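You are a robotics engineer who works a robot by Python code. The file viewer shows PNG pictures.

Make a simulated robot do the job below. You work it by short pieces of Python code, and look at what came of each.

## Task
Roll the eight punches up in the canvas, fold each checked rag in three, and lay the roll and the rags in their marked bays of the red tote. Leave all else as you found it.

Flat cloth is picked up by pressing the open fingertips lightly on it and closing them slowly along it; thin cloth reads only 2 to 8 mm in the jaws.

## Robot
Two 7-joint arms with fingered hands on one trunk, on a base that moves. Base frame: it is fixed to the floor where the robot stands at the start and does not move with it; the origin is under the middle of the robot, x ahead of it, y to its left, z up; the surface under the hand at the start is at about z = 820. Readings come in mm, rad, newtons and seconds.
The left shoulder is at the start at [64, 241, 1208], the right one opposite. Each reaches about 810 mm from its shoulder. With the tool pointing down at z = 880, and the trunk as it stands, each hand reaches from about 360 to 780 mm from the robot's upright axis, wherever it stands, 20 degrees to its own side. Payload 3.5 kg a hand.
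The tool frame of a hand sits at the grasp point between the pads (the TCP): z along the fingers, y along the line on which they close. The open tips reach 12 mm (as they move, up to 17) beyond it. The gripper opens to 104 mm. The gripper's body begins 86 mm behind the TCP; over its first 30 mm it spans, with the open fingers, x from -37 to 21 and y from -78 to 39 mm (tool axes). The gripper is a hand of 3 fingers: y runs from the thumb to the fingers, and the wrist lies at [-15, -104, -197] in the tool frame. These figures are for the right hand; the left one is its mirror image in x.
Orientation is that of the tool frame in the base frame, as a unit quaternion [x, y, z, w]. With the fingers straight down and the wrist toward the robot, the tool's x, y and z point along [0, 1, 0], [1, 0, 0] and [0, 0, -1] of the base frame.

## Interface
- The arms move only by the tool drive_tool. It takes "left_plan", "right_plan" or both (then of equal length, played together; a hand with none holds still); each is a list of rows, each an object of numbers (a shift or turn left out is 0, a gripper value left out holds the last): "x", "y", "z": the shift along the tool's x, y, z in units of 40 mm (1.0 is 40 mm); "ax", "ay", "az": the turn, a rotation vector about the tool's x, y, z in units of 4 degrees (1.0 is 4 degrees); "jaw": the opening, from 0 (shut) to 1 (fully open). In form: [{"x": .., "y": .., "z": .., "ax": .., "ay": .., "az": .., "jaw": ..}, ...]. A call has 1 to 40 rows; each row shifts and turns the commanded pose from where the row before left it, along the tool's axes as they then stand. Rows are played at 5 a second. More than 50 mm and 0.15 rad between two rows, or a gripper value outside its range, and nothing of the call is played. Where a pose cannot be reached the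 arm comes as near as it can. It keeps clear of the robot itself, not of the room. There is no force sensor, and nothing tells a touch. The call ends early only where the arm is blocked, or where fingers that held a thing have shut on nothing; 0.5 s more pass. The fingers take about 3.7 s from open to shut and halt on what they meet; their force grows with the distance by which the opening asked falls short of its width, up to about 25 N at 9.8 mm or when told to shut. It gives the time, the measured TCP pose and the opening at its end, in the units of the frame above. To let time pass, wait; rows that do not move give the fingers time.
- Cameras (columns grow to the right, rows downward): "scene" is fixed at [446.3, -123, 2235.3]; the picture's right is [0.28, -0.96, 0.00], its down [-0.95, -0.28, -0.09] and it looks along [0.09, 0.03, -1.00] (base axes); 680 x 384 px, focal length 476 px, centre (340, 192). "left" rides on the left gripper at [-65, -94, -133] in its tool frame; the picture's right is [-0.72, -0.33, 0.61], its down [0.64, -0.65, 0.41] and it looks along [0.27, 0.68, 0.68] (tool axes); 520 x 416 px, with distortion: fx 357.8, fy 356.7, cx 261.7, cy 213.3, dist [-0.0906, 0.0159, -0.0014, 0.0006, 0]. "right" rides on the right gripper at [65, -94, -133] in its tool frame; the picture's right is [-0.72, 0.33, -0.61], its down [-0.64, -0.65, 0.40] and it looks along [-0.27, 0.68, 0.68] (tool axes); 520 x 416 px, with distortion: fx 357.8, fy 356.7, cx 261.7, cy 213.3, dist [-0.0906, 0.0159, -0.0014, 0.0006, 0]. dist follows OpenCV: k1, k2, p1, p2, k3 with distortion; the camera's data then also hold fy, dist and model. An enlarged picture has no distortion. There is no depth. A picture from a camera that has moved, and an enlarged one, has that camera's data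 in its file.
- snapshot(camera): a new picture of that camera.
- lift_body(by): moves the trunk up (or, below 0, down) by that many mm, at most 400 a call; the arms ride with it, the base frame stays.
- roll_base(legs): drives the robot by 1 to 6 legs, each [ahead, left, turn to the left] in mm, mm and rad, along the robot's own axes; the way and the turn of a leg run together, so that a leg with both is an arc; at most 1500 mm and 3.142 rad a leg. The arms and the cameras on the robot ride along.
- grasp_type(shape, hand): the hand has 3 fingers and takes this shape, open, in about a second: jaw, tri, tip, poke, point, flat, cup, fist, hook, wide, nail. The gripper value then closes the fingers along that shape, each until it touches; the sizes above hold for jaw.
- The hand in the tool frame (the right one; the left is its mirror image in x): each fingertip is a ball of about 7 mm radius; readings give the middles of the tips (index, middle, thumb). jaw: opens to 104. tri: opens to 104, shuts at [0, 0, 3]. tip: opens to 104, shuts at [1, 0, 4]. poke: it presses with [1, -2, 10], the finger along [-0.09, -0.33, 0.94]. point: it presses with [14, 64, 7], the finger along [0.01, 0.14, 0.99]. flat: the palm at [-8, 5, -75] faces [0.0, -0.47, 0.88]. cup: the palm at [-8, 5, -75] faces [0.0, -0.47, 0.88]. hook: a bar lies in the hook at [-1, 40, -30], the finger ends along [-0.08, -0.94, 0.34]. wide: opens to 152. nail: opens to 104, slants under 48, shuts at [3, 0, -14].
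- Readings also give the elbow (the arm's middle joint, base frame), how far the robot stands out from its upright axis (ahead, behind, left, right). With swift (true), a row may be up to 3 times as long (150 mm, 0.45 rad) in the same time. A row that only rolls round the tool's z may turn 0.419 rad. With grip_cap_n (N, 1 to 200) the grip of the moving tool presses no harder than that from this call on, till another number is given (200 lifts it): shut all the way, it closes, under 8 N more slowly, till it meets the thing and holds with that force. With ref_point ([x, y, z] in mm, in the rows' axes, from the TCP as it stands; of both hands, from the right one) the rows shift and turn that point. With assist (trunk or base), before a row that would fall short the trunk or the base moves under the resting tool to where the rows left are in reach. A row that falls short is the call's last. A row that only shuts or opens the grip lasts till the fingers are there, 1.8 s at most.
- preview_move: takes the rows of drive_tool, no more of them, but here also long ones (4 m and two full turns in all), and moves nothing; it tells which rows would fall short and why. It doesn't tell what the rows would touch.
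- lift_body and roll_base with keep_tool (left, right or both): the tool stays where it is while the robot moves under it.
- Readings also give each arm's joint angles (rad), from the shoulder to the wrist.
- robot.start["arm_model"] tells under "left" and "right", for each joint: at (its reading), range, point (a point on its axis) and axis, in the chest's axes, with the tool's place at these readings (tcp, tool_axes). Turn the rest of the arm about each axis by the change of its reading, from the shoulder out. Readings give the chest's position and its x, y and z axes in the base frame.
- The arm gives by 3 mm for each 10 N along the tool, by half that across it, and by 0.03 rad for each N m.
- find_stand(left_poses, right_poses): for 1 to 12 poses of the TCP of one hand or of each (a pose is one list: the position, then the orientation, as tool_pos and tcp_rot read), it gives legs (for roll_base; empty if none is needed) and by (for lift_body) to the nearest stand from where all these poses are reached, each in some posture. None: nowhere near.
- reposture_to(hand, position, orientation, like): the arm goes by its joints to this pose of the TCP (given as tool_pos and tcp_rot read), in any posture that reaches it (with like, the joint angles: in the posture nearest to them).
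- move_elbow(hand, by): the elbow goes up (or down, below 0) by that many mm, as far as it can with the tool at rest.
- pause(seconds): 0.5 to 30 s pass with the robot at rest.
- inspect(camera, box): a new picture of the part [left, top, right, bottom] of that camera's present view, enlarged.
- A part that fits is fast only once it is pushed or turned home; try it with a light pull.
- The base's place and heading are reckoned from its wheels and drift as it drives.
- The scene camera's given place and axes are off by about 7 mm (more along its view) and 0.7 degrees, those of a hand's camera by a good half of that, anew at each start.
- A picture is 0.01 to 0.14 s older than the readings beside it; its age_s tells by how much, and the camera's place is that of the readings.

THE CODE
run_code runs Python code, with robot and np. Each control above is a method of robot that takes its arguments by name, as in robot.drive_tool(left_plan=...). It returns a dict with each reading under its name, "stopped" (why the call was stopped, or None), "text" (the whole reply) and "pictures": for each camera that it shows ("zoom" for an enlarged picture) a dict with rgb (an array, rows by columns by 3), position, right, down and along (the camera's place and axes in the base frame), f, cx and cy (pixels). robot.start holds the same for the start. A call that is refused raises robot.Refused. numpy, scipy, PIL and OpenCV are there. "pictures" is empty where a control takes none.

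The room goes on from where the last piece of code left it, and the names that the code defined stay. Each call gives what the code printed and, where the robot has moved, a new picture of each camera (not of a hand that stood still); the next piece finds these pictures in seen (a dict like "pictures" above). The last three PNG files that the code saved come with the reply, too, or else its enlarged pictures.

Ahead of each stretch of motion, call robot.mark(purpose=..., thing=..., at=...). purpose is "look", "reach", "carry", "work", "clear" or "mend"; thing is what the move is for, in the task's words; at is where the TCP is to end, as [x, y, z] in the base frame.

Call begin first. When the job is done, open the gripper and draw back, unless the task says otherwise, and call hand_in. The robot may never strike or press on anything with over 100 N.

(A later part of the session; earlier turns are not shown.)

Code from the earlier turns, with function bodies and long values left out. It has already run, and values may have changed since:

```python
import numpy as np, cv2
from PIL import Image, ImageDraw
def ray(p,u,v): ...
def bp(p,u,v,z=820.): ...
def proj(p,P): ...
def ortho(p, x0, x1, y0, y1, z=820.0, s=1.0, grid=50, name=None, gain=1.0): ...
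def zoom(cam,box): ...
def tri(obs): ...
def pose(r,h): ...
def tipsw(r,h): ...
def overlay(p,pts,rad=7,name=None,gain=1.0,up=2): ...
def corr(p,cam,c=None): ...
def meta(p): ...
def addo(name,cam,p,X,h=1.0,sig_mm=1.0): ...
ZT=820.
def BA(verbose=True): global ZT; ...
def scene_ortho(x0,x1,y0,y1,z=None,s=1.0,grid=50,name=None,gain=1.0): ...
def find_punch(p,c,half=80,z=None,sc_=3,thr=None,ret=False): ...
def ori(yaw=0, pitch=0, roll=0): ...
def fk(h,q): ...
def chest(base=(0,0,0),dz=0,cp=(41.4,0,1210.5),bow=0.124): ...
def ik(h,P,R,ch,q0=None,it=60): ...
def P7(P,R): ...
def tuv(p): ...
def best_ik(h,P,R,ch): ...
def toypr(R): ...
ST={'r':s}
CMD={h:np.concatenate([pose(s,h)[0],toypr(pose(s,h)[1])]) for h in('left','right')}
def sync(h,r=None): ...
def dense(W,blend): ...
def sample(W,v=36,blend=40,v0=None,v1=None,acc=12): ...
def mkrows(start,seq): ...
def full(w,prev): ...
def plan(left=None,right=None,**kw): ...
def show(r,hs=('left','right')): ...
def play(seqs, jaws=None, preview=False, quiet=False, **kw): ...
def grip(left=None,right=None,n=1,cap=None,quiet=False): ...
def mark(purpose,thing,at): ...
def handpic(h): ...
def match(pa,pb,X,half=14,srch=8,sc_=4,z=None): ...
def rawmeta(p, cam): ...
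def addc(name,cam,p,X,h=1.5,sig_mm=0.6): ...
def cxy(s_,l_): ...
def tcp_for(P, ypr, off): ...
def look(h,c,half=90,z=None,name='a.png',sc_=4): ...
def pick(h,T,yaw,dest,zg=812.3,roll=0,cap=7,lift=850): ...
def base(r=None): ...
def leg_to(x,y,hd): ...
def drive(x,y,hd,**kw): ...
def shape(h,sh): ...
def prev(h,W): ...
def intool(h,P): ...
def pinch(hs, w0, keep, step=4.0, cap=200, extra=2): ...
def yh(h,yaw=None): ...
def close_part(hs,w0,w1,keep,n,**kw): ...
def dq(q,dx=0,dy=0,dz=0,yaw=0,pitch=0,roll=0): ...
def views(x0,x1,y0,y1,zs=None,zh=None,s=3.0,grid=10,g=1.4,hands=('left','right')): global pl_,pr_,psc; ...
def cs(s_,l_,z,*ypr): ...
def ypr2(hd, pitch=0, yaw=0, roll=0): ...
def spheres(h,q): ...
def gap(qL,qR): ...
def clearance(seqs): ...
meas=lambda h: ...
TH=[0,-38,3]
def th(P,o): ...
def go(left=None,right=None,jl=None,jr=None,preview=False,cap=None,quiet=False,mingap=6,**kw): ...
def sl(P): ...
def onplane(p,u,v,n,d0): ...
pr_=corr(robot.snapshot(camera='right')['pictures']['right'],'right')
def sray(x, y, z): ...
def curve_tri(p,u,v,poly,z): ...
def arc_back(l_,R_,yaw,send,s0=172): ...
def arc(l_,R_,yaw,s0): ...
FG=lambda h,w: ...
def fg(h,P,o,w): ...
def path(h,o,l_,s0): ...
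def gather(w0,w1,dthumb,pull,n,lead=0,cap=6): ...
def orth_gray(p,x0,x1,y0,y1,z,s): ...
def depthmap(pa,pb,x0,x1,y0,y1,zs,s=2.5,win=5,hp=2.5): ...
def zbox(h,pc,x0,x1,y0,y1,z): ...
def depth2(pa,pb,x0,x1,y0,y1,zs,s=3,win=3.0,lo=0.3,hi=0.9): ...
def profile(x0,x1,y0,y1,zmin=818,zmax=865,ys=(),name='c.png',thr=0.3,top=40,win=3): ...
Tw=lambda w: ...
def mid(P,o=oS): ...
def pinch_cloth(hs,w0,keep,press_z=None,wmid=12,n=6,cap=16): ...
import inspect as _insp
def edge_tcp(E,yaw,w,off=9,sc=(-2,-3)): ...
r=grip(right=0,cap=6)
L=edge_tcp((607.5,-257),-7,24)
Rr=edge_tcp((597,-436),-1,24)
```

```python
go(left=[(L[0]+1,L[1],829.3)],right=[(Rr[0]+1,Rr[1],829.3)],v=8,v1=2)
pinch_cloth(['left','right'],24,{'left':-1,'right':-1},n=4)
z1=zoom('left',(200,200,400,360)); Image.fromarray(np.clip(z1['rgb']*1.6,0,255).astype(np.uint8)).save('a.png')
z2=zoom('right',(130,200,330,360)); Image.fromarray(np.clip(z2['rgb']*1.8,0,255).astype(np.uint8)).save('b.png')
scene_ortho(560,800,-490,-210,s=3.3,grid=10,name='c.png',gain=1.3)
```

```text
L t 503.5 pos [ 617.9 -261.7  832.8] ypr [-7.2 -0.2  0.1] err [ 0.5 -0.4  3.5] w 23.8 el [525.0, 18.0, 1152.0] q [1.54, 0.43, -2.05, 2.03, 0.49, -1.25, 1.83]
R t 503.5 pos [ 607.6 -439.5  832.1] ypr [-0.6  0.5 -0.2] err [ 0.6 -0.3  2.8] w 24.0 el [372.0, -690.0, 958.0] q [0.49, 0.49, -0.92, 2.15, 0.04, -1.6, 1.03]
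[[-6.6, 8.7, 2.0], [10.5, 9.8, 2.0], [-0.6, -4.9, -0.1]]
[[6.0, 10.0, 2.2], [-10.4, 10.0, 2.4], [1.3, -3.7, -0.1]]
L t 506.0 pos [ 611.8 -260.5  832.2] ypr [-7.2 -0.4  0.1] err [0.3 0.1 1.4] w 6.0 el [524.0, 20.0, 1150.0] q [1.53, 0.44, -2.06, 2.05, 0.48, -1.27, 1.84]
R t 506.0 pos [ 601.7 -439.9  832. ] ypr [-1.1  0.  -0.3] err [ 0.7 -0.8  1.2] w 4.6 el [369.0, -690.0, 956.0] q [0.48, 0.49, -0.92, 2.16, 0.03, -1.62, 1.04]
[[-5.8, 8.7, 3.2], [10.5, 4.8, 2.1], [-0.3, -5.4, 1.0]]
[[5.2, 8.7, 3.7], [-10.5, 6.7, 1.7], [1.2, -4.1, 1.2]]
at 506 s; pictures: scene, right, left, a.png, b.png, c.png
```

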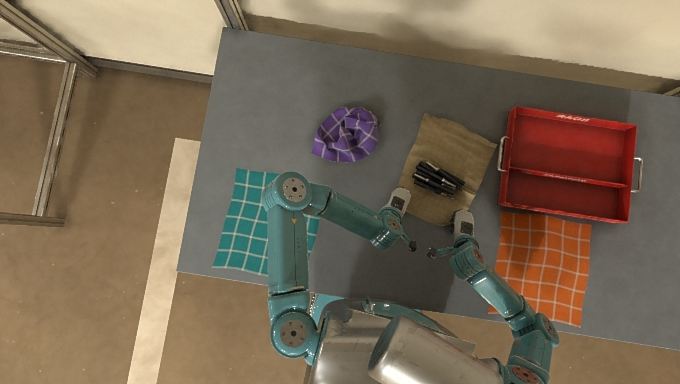

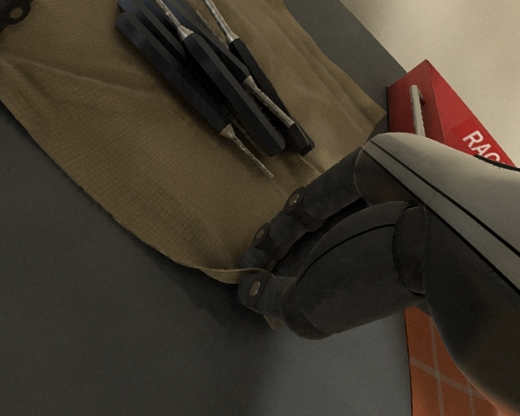

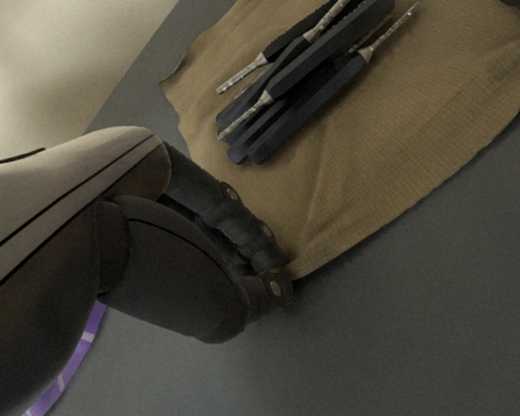

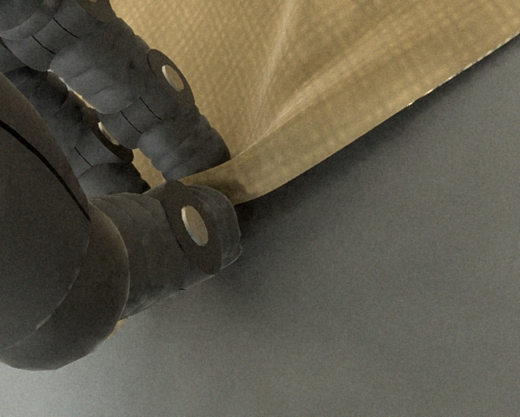

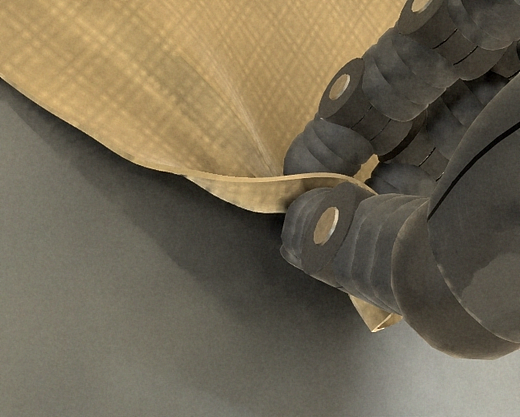

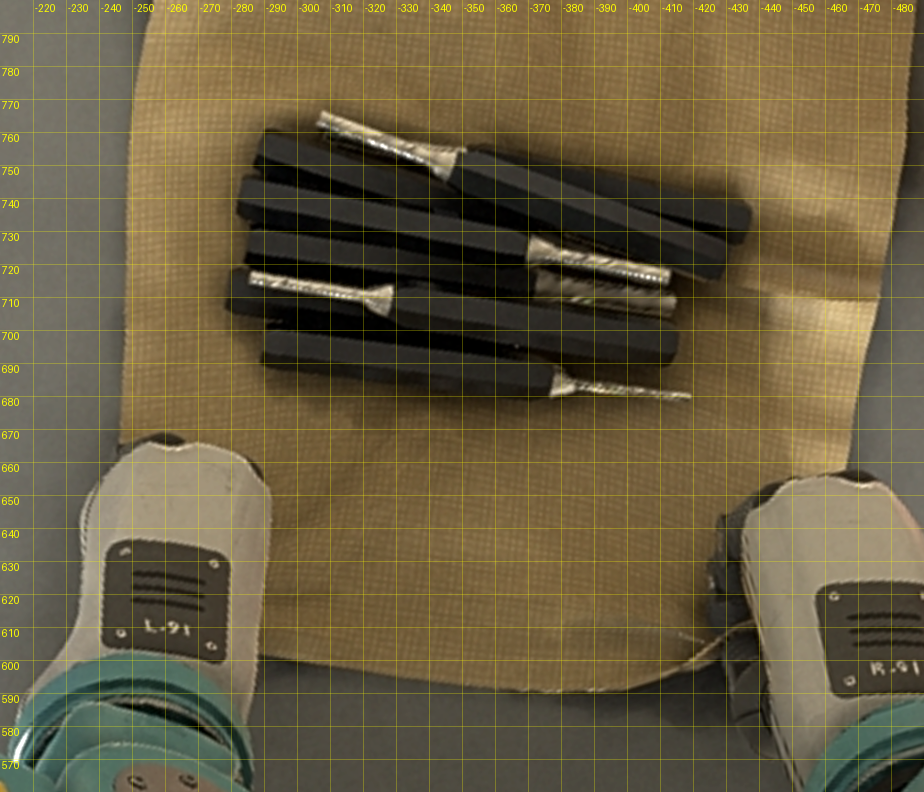

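```python
mark('work','canvas over the punches',(740,-368,861))
go(left=[(625,-262,862,-8),(675,-268,892,-9),(725,-274,882,-10),(752,-277,862,-10)],right=[(612,-441,858,0),(658,-447,884,2),(704,-454,877,3),(729,-458,861,3)],v=12,blend=20,v0=4,v1=3)
views(620,860,-500,-220,s=3.3,grid=10,zh=ZT+22)
```

```text
L t 509.8 pos [ 752.2 -277.1  862.7] ypr [-10.2  -0.1  -0.1] err [ 0.2 -0.1  0.7] w 5.0 el [541.0, -16.0, 1179.0] q [1.63, 0.31, -1.99, 1.53, 0.81, -0.91, 1.44]
R t 509.8 pos [ 729.5 -457.7  861.4] ypr [ 3.2 -0.  -0.2] err [0.5 0.3 0.4] w 3.0 el [438.0, -674.0, 991.0] q [0.74, 0.43, -0.8, 1.78, 0.3, -1.44, 0.78]
[ 649.7 -323.2  995.3] [ 628.3 -395.7  998.1]
at 510 s; pictures: scene, right, left, c.png, a.png, b.png
```

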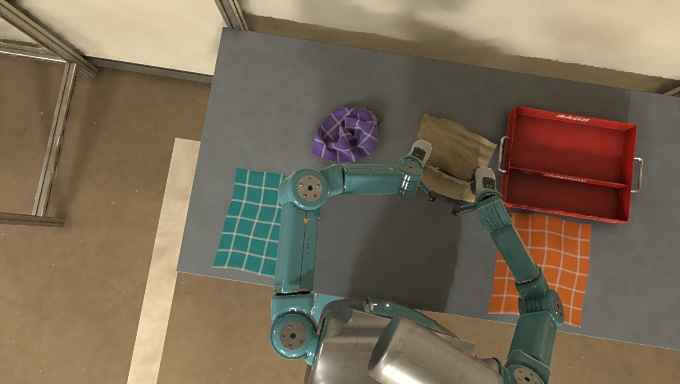

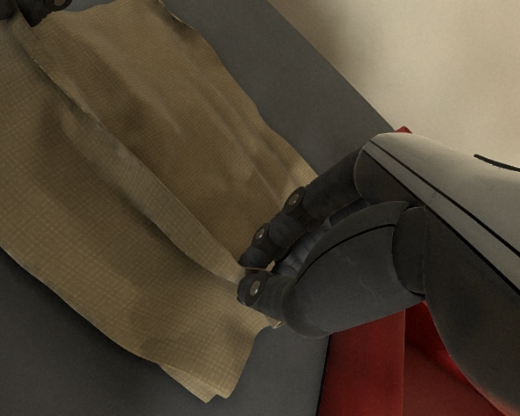

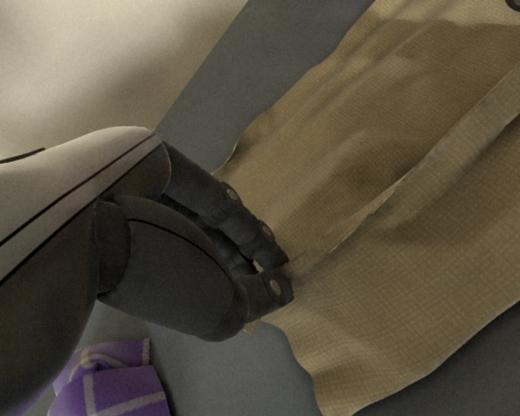

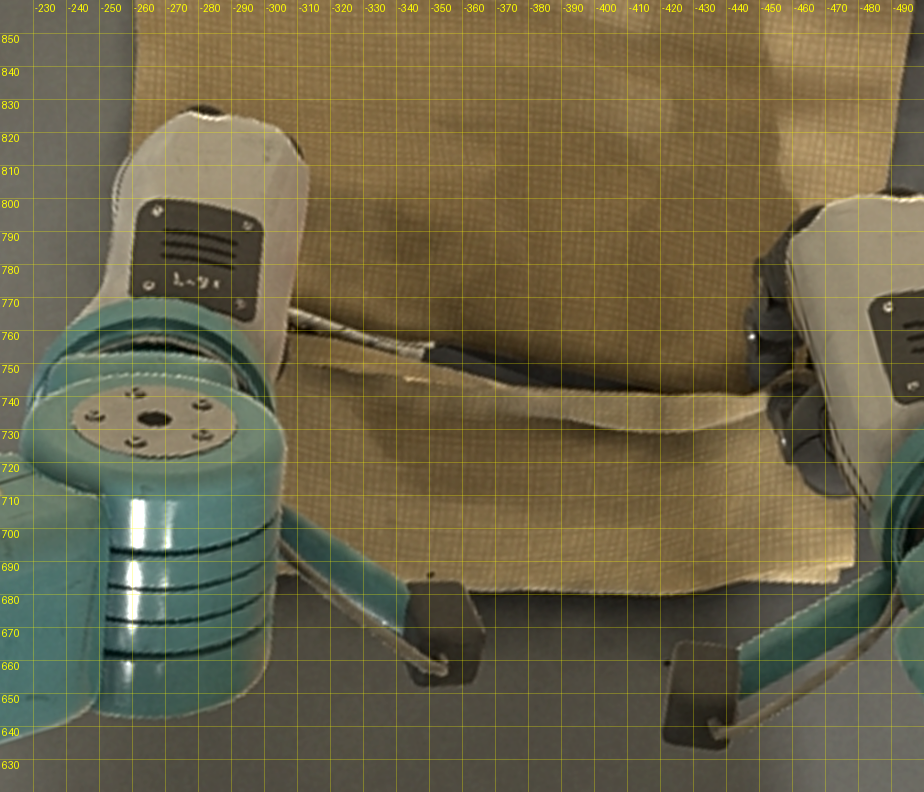

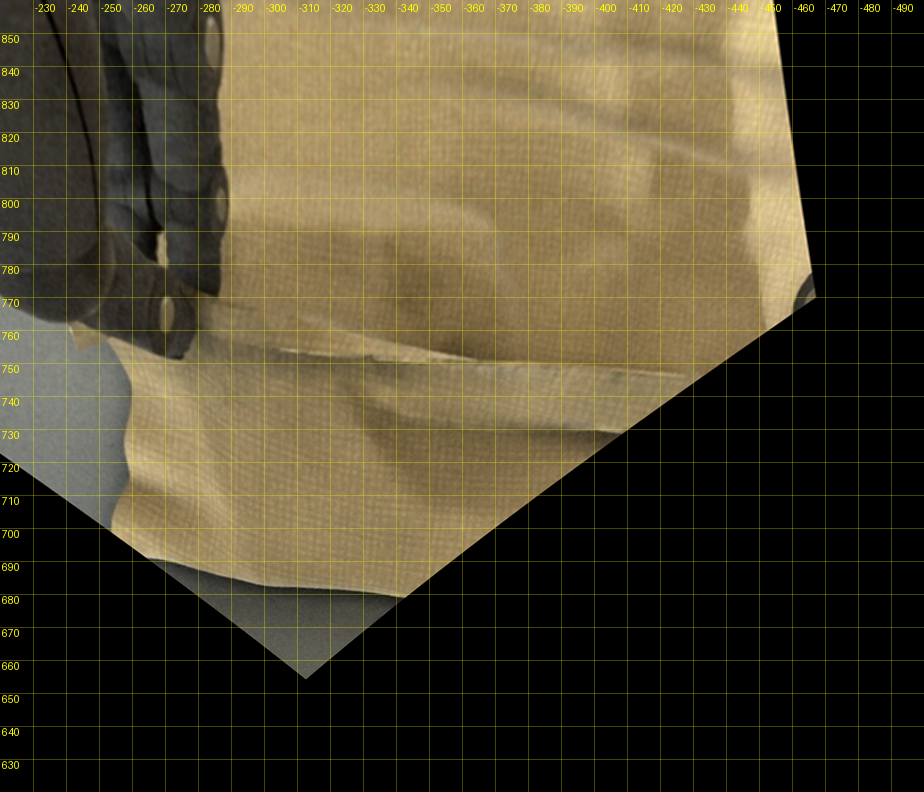

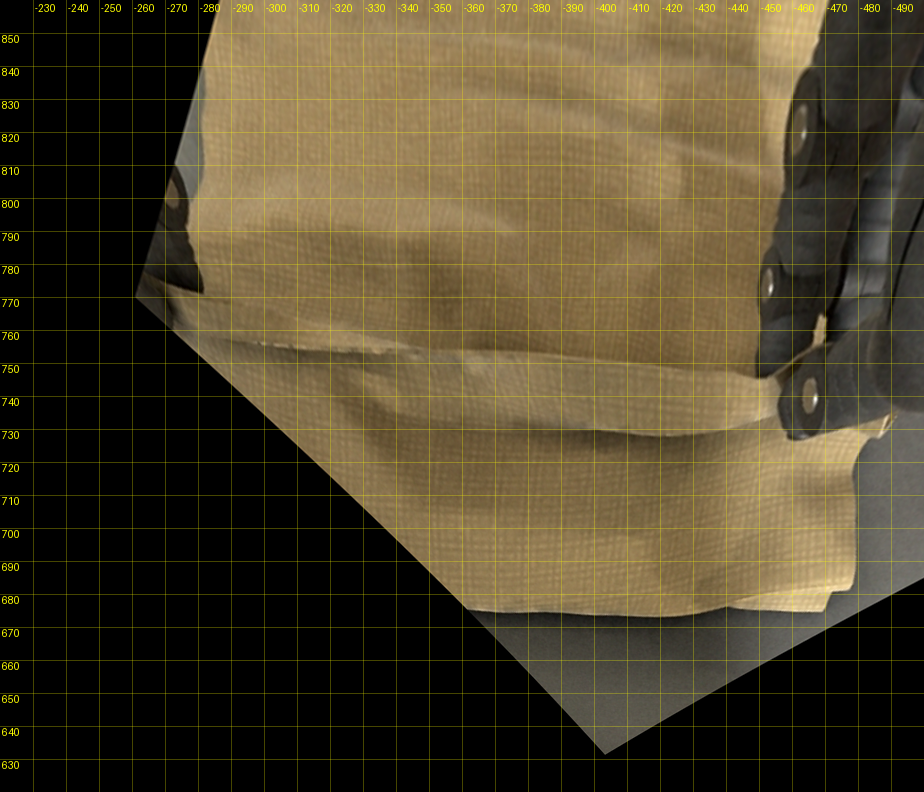

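```python
mark('clear','canvas near edge',(790,-372,870))
close_part(['left','right'],4,24,{'left':-1,'right':-1},2,quiet=True)
ql,qr=CMD['left'].copy(),CMD['right'].copy()
go(left=[dq(ql,18,-2,-7),dq(ql,38,-4,-9),(840,-285,880,-8,6,0)],right=[dq(qr,18,-1,-7),dq(qr,38,-1,-9),(815,-450,890,0,4,0)],v=10,blend=8,v0=4,v1=6)
views(640,960,-520,-220,s=3,grid=10,zh=ZT+5)
```

```text
[[-5.7, 20.0, 4.4], [11.4, 19.7, 4.3], [0.4, -20.8, 3.1]]
[[6.3, 18.8, 4.5], [-10.6, 19.0, 3.7], [0.2, -20.6, 3.0]]
L t 513.4 pos [ 840.5 -285.6  880. ] ypr [-8.3  5.6  0.3] err [ 0.5 -0.6  0. ] w 24.4 el [547.0, -62.0, 1172.0] q [1.61, 0.16, -1.96, 1.13, 0.89, -0.77, 1.26]
R t 513.4 pos [ 815.7 -449.6  889.9] ypr [ 0.1  4.1 -0.1] err [ 0.7  0.4 -0.1] w 24.0 el [483.0, -635.0, 1021.0] q [0.93, 0.3, -0.79, 1.45, 0.28, -1.32, 0.74]
[ 727.  -334.  1002.7] [ 708.4 -382.2 1019.7]
at 513 s; pictures: scene, right, left, c.png, a.png, b.png
```

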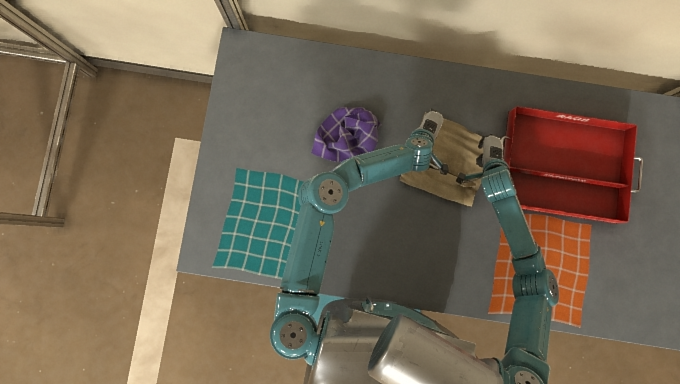

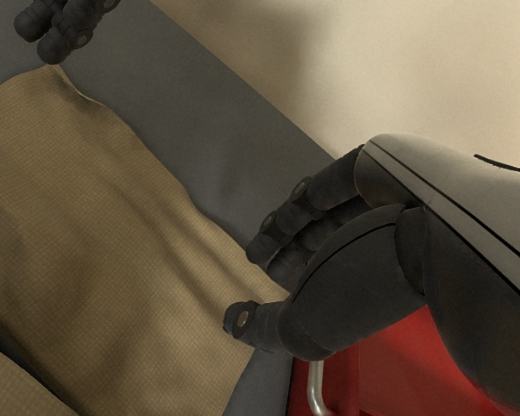

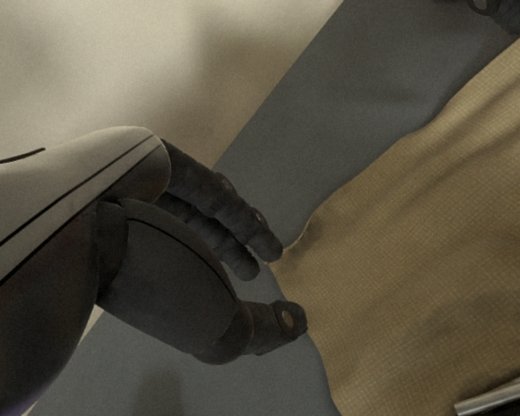

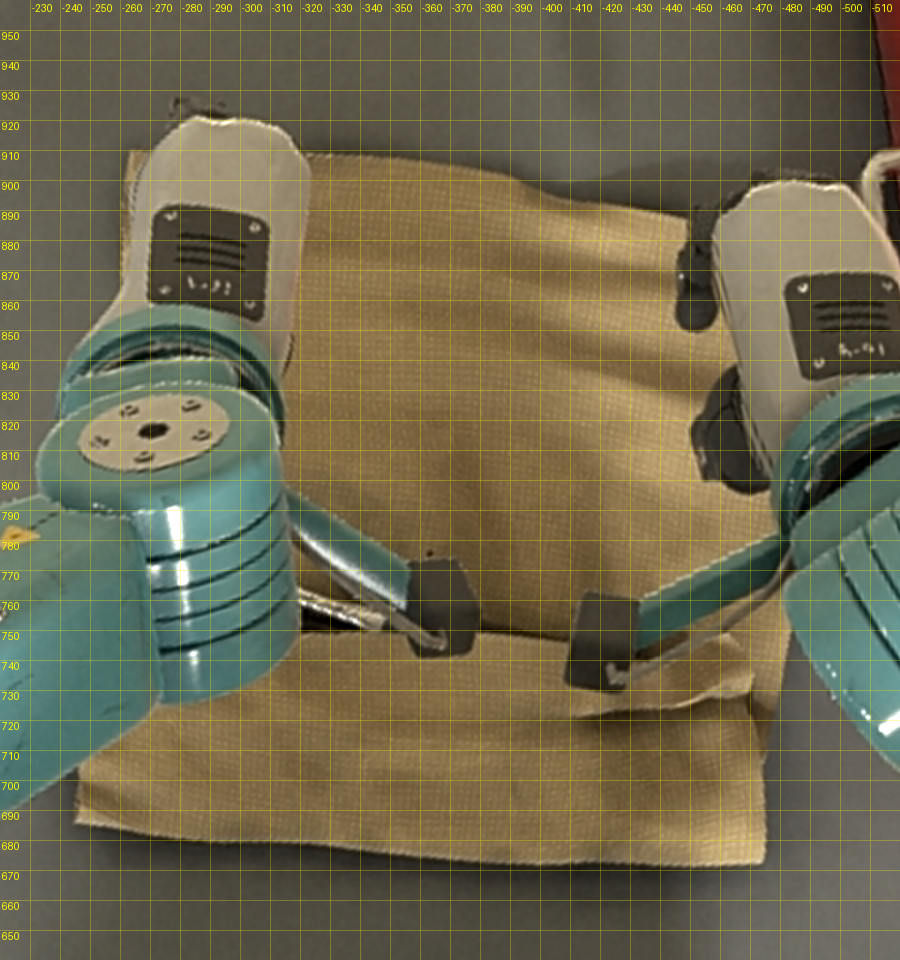

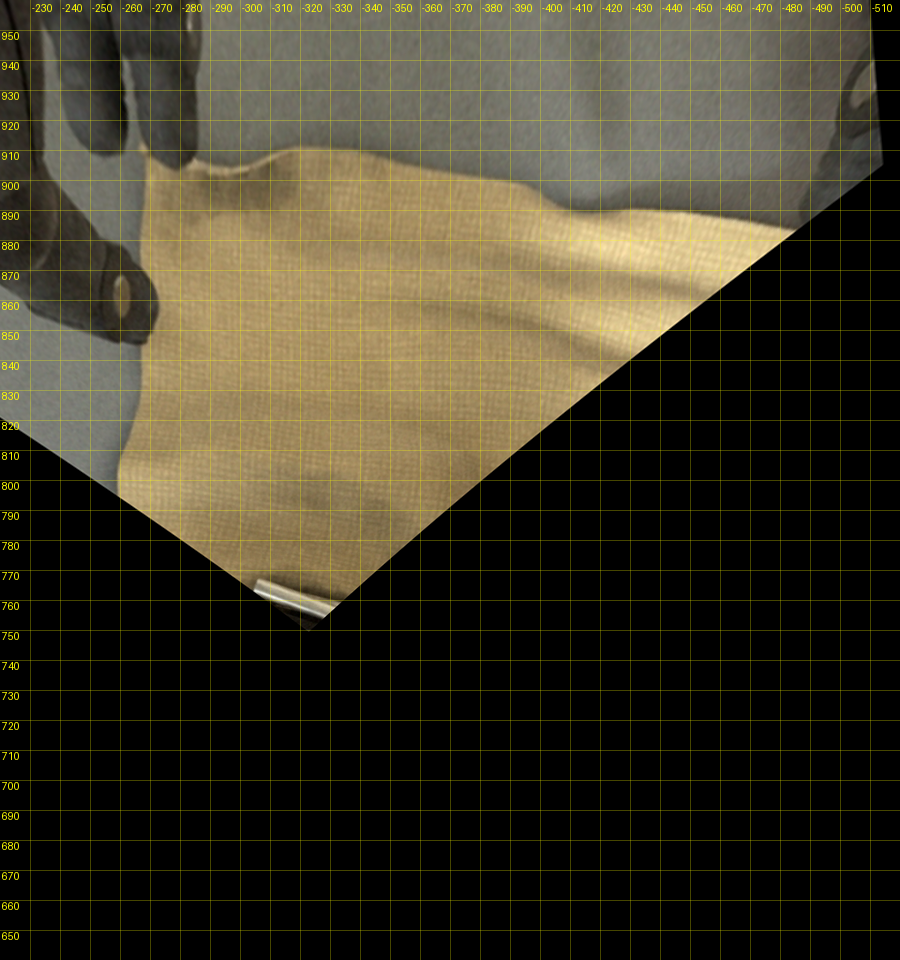

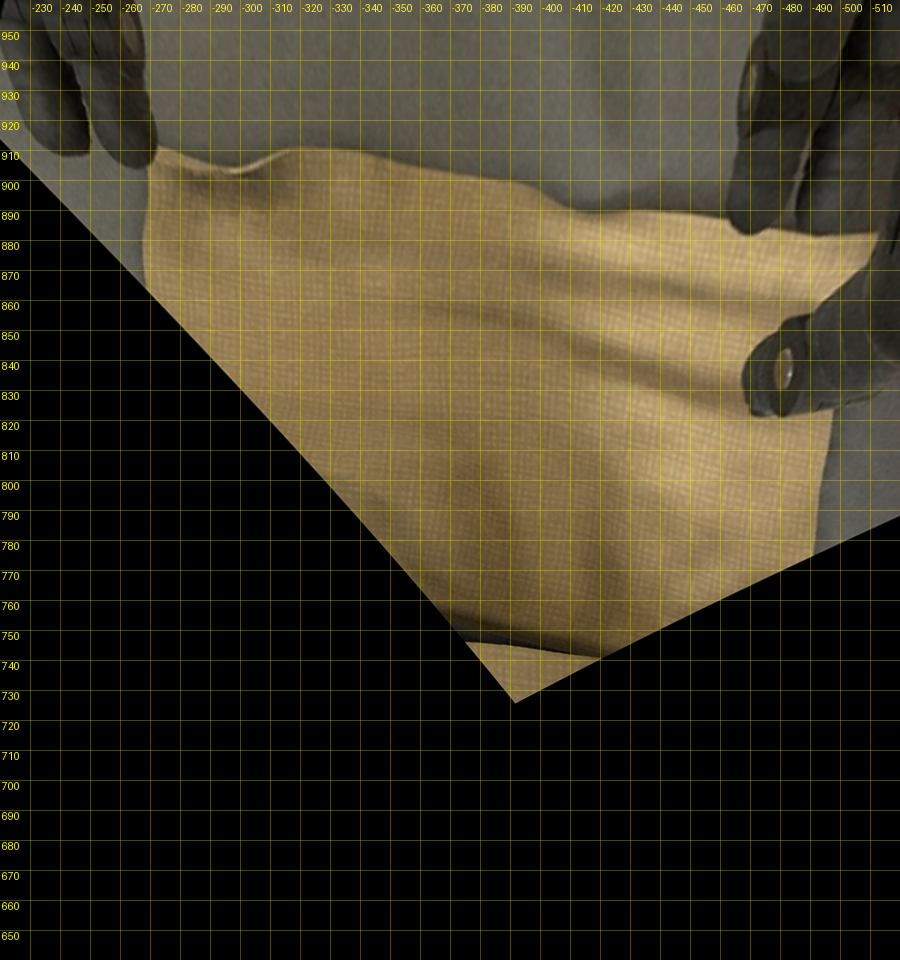

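```python
I,p=scene_ortho(760,940,-560,-440,z=875,s=4,grid=10,name='c.png',gain=1.3)
ortho(pr_,760,940,-560,-440,z=875,s=4,grid=10,name='b.png',gain=1.6)
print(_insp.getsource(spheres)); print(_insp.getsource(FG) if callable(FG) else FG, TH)
```

```text
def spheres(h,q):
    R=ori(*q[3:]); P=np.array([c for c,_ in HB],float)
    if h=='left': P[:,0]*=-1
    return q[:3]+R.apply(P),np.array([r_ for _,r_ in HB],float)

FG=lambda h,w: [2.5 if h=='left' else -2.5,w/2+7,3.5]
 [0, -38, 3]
at 513 s; pictures: c.png, b.png
```

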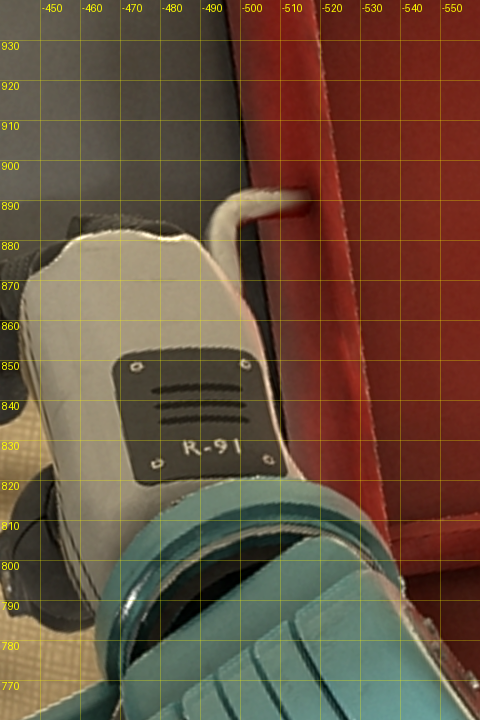

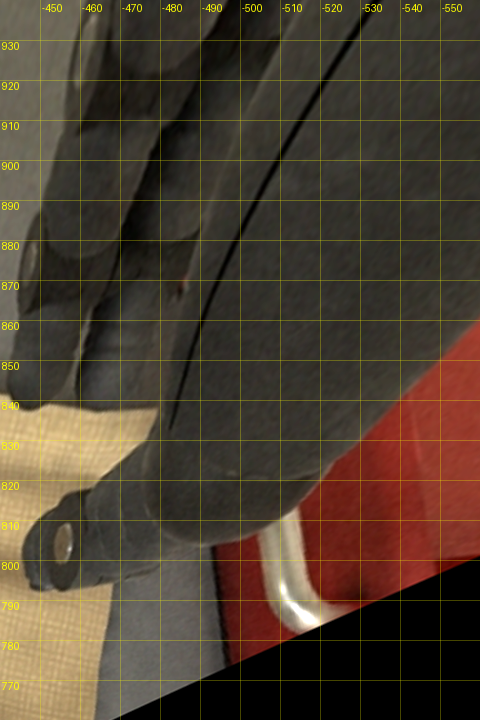

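```python
L=np.array([897,-299.]); Rr=np.array([876,-451.])
mark('reach','canvas far edge',(L[0],L[1],829.3))
go(left=[(L[0],L[1],872,-15,2,0),(L[0],L[1],850)],right=[(Rr[0],Rr[1],876,4,2,0),(Rr[0],Rr[1],850)],v=14,blend=15,v1=4)
views(800,960,-520,-240,s=3.3,grid=10,zh=ZT+5)
print(tipsw(ST['r'],'left'),tipsw(ST['r'],'right'),gap(CMD['left'],CMD['right']))
```

```text
Traceback (most recent call last):
  File "code183", line 4, in <module>
    go(left=[(L[0],L[1],872,-15,2,0),(L[0],L[1],850)],right=[(Rr[0],Rr[1],876,4,2,0),(Rr[0],Rr[1],850)],v=14,blend=15,v1=4)
    ~~^^^^^^^^^^^^^^^^^^^^^^^^^^^^^^^^^^^^^^^^^^^^^^^^^^^^^^^^^^^^^^^^^^^^^^^^^^^^^^^^^^^^^^^^^^^^^^^^^^^^^^^^^^^^^^^^^^^^^
  File "code63", line 12, in go
    if 'every row is in reach' not in t: raise RuntimeError('not in reach: '+t[:400])
                                         ^^^^^^^^^^^^^^^^^^^^^^^^^^^^^^^^^^^^^^^^^^^^
RuntimeError: not in reach: left hand would fall short: row 5, 6 (row 5: the arm is stretched; short by 7.0 mm and 0.017 rad; the last pose is in reach with the trunk moved by -150.0 mm; with assist the robot looks for a place from which the rows are in reach)
left fingertips at the last pose, as now bent (base frame): [[915.0, -310.0, 846.0], [920.0, -294.0, 846.0], [878.0, -294.0, 846.0]]
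right fingertips at the last pose,
at 513 s; pictures: scene
```

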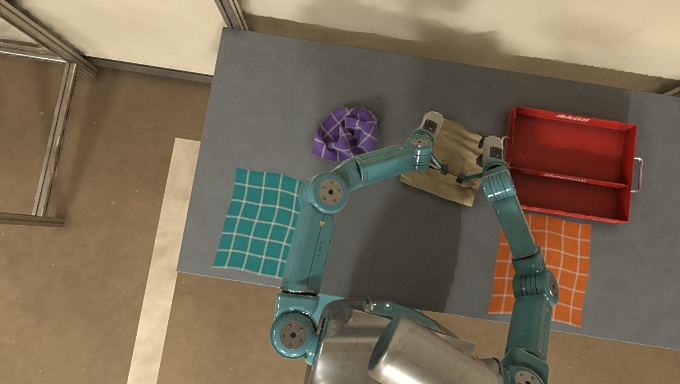

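```python
b=base(); drive(b[0]+30,b[1],b[2])
go(left=[(L[0],L[1],868,-15,2,0),(L[0],L[1],850)],right=[(Rr[0],Rr[1],874,4,2,0),(Rr[0],Rr[1],850)],v=12,blend=15,v1=4)
views(800,960,-520,-240,s=3.3,grid=10,zh=ZT+5)
print(tipsw(ST['r'],'left'),tipsw(ST['r'],'right'),gap(CMD['left'],CMD['right']))
```

```text
base [ 214.4 -330.6    0.9] uv [-111.3 -115.9] chest [262.4, -328.9, 1211.8]
L t 514.5 pos [ 871.3 -285.   879.3] ypr [-8.3  5.5  0.2] err [0. 0. 0.] w 24.4 el [577.0, -61.0, 1172.0] q [1.61, 0.16, -1.96, 1.12, 0.89, -0.77, 1.26]
R t 514.5 pos [ 846.1 -449.3  889.1] ypr [ 0.1  4.  -0.1] err [0. 0. 0.] w 24.0 el [513.0, -635.0, 1021.0] q [0.93, 0.3, -0.79, 1.45, 0.28, -1.32, 0.74]
L t 516.2 pos [ 895.7 -298.9  850.5] ypr [-15.    2.2   0. ] err [-1.3  0.1  0.5] w 24.4 el [571.0, -111.0, 1139.0] q [1.49, -0.0, -1.89, 0.69, 1.22, -0.62, 0.72]
R t 516.2 pos [ 875.7 -450.8  850.7] ypr [ 3.9  2.2 -0.2] err [-0.3  0.2  0.7] w 24.0 el [524.0, -615.0, 1029.0] q [0.98, 0.23, -0.8, 1.16, 0.34, -1.12, 0.59]
[ 784.6 -334.9  979.4] [ 768.5 -390.1  983.8]
[[ 912.3 -310.2  847.3]
 [ 917.8 -293.   847. ]
 [ 875.9 -293.4  846.8]] [[ 894.2 -443.2  846.9]
 [ 895.5 -460.1  847.8]
 [ 855.3 -452.   846.9]] (np.float64(16.0), (np.int64(0), np.int64(0)))
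at 516 s; pictures: scene, right, left, c.png, a.png, b.png
```

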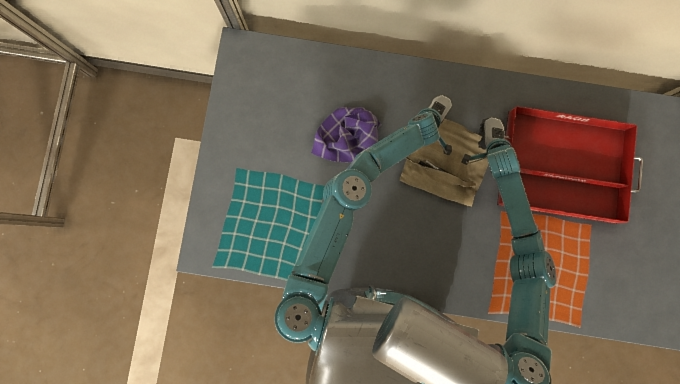

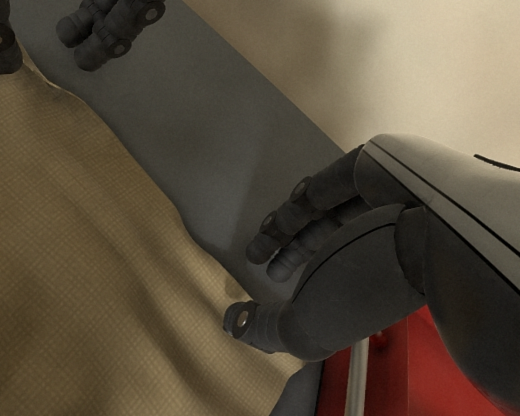

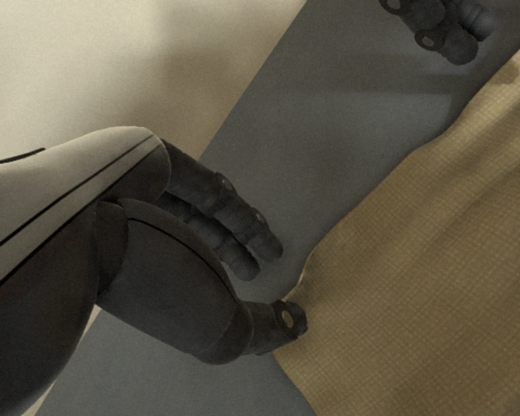

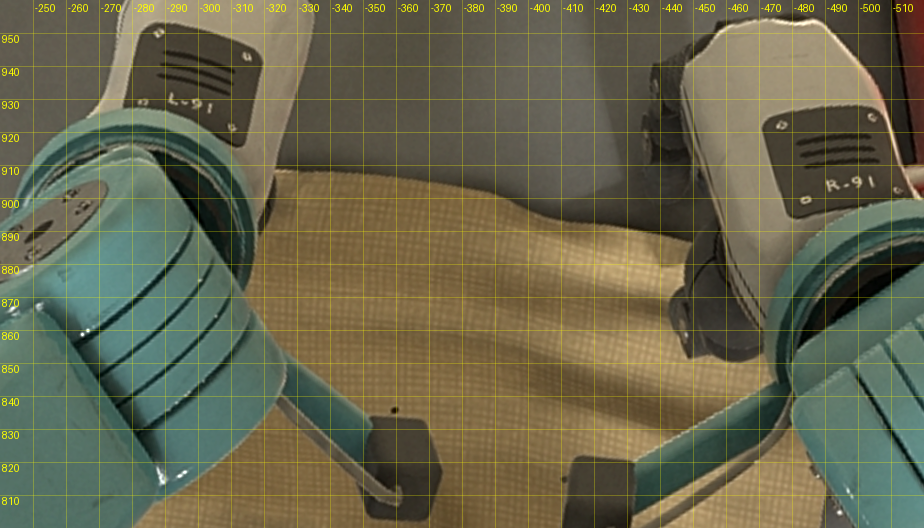

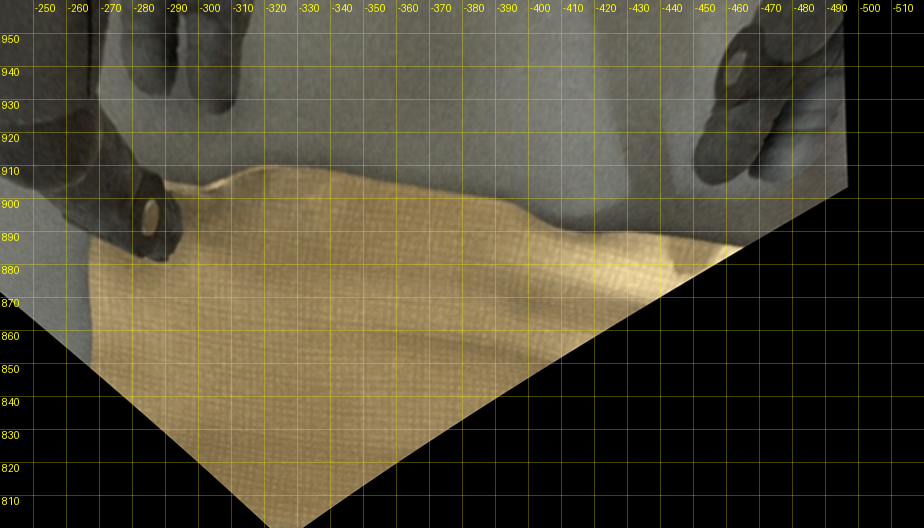

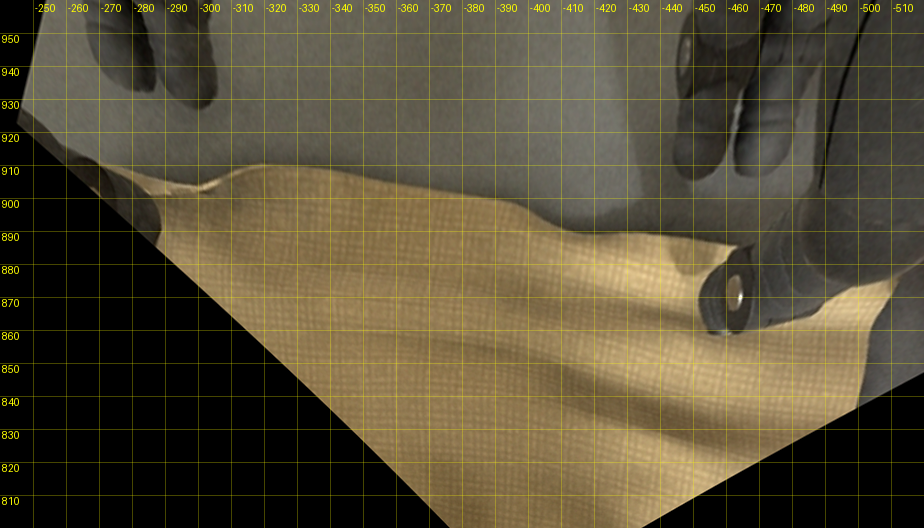

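```python
go(left=[(L[0]+4,L[1],829.3)],right=[(Rr[0]+2.5,Rr[1],829.3)],v=8,v1=2)
pinch_cloth(['left','right'],24,{'left':1,'right':1},n=4)
z1=zoom('left',(200,200,400,360)); Image.fromarray(np.clip(z1['rgb']*1.6,0,255).astype(np.uint8)).save('a.png')
z2=zoom('right',(130,200,330,360)); Image.fromarray(np.clip(z2['rgb']*1.8,0,255).astype(np.uint8)).save('b.png')
scene_ortho(640,940,-520,-220,s=3,grid=10,name='c.png',gain=1.3)
```

```text
L t 517.1 pos [ 899.7 -298.9  833.5] ypr [-15.    2.3  -0. ] err [-1.3  0.1  4.2] w 24.8 el [564.0, -133.0, 1122.0] q [1.42, -0.07, -1.85, 0.52, 1.28, -0.59, 0.58]
R t 517.1 pos [ 877.4 -450.6  833.6] ypr [ 4.   2.3 -0.1] err [-1.1  0.4  4.3] w 24.4 el [523.0, -609.0, 1027.0] q [0.97, 0.21, -0.8, 1.09, 0.33, -1.06, 0.59]
[[-5.0, 7.1, 1.8], [11.5, 9.5, 1.9], [-0.7, -2.6, -1.9]]
[[4.7, 8.2, 2.2], [-11.7, 9.3, 0.7], [1.6, -5.4, -0.3]]
L t 519.5 pos [ 906.  -300.2  831.1] ypr [-15.    2.2   0. ] err [-0.8  0.4  0.3] w 5.0 el [558.0, -155.0, 1116.0] q [1.39, -0.14, -1.79, 0.35, 1.35, -0.58, 0.43]
R t 519.5 pos [ 884.  -450.8  831.3] ypr [ 3.9  2.2 -0.2] err [-0.5 -0.2  0.5] w 4.8 el [526.0, -605.0, 1030.0] q [0.99, 0.2, -0.8, 1.05, 0.34, -1.03, 0.57]
[[-6.5, 6.0, 3.7], [11.7, 5.3, 0.8], [-0.1, -1.4, 0.0]]
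[[5.9, 8.1, 3.7], [-11.2, 6.1, 2.7], [1.5, -4.2, 0.4]]
at 520 s; pictures: scene, right, left, a.png, b.png, c.png
```

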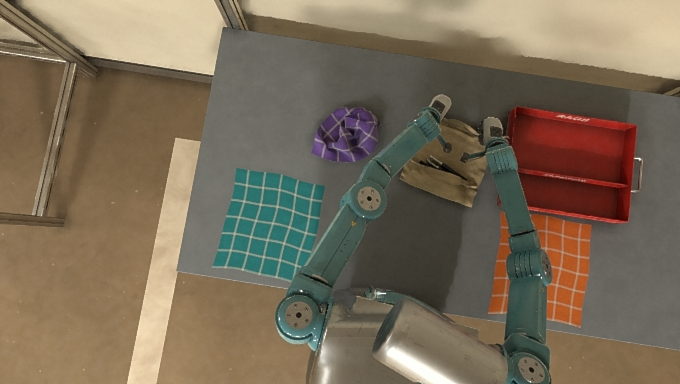

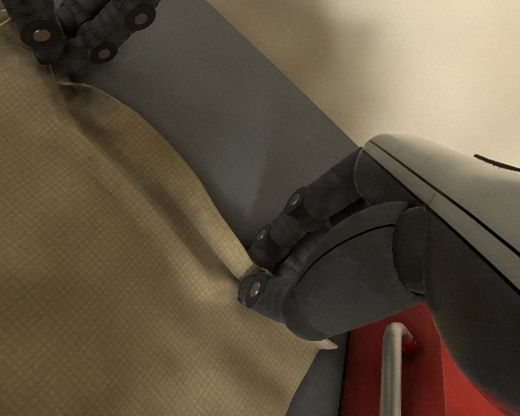

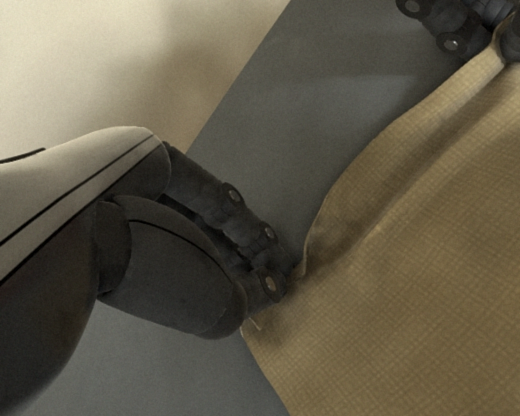

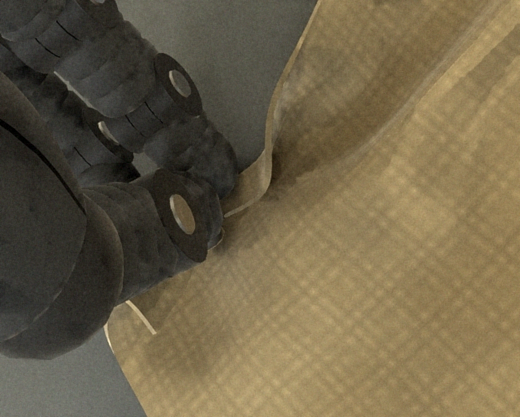

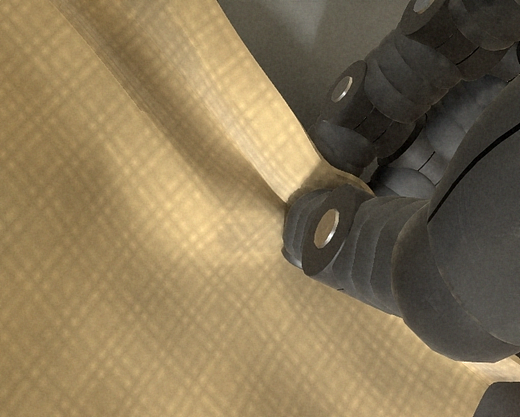

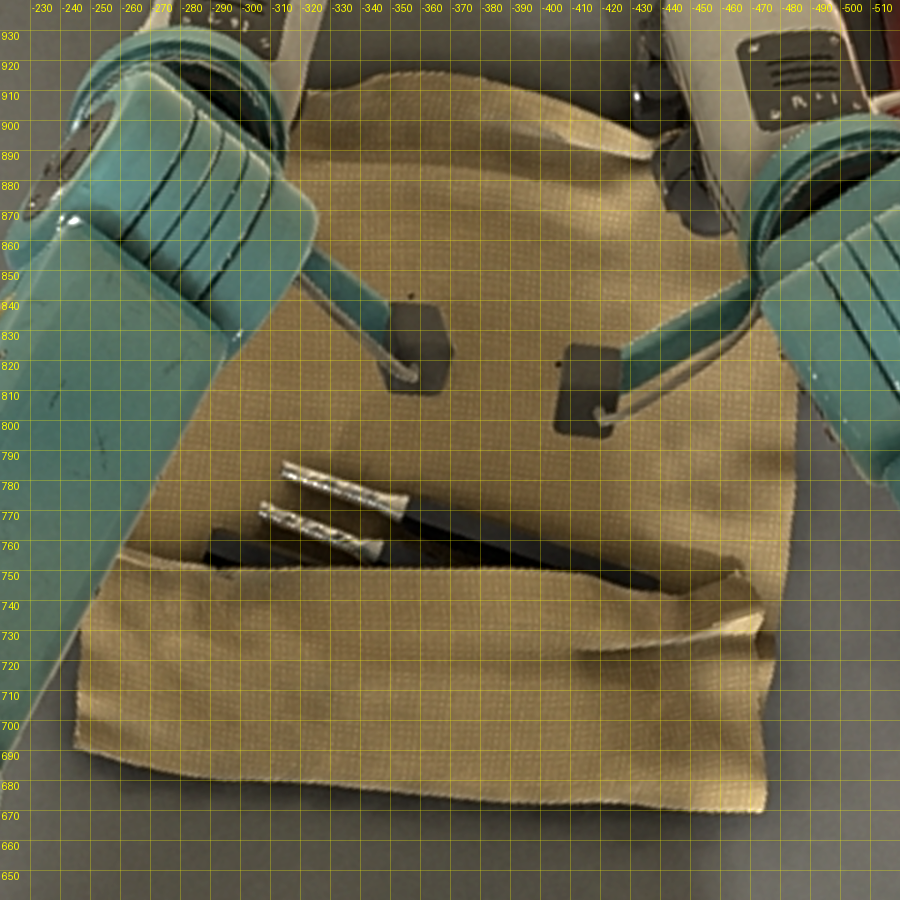

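```python
ql,qr=CMD['left'].copy(),CMD['right'].copy()
mark('mend','punches',(724,-365,835))
go(left=[dq(ql,-8,1,5)],right=[dq(qr,-8,1,5)],v=6,quiet=True)
ql,qr=CMD['left'].copy(),CMD['right'].copy()
grip(left=24,right=24,quiet=True)
go(left=[dq(ql,0,0,25),(875,-250,880,-18,2,0),(865,-205,885,-22,2,0)],right=[dq(qr,0,0,30),(800,-420,890,-2,1,0),(724,-365,880,-11,0.7,0)],jr={2:104},v=22,blend=18,v1=5)
views(640,940,-520,-220,s=3,grid=10,zh=ZT+12)
print(tipsw(ST['r'],'right'))
```

```text
L t 524.7 pos [ 864.  -205.4  886. ] ypr [-22.1   2.1   0.1] err [-1.  -0.4  1. ] w 21.8 el [554.0, 20.0, 1149.0] q [1.49, 0.44, -1.68, 1.22, 1.08, -0.72, 0.6]
R t 524.7 pos [ 723.7 -364.5  880.4] ypr [-10.8   1.1   0. ] err [-0.3  0.5  0.4] w 97.6 el [481.0, -585.0, 978.0] q [0.77, 0.14, -0.92, 1.77, 0.0, -1.75, 1.09]
[ 749.  -227.  1014.6] [ 638.1 -279.9 1015.9]
[[ 781.1 -369.5  878.2]
 [ 778.3 -386.8  878. ]
 [ 665.9 -353.1  876.6]]
at 525 s; pictures: scene, right, left, c.png, a.png, b.png
```

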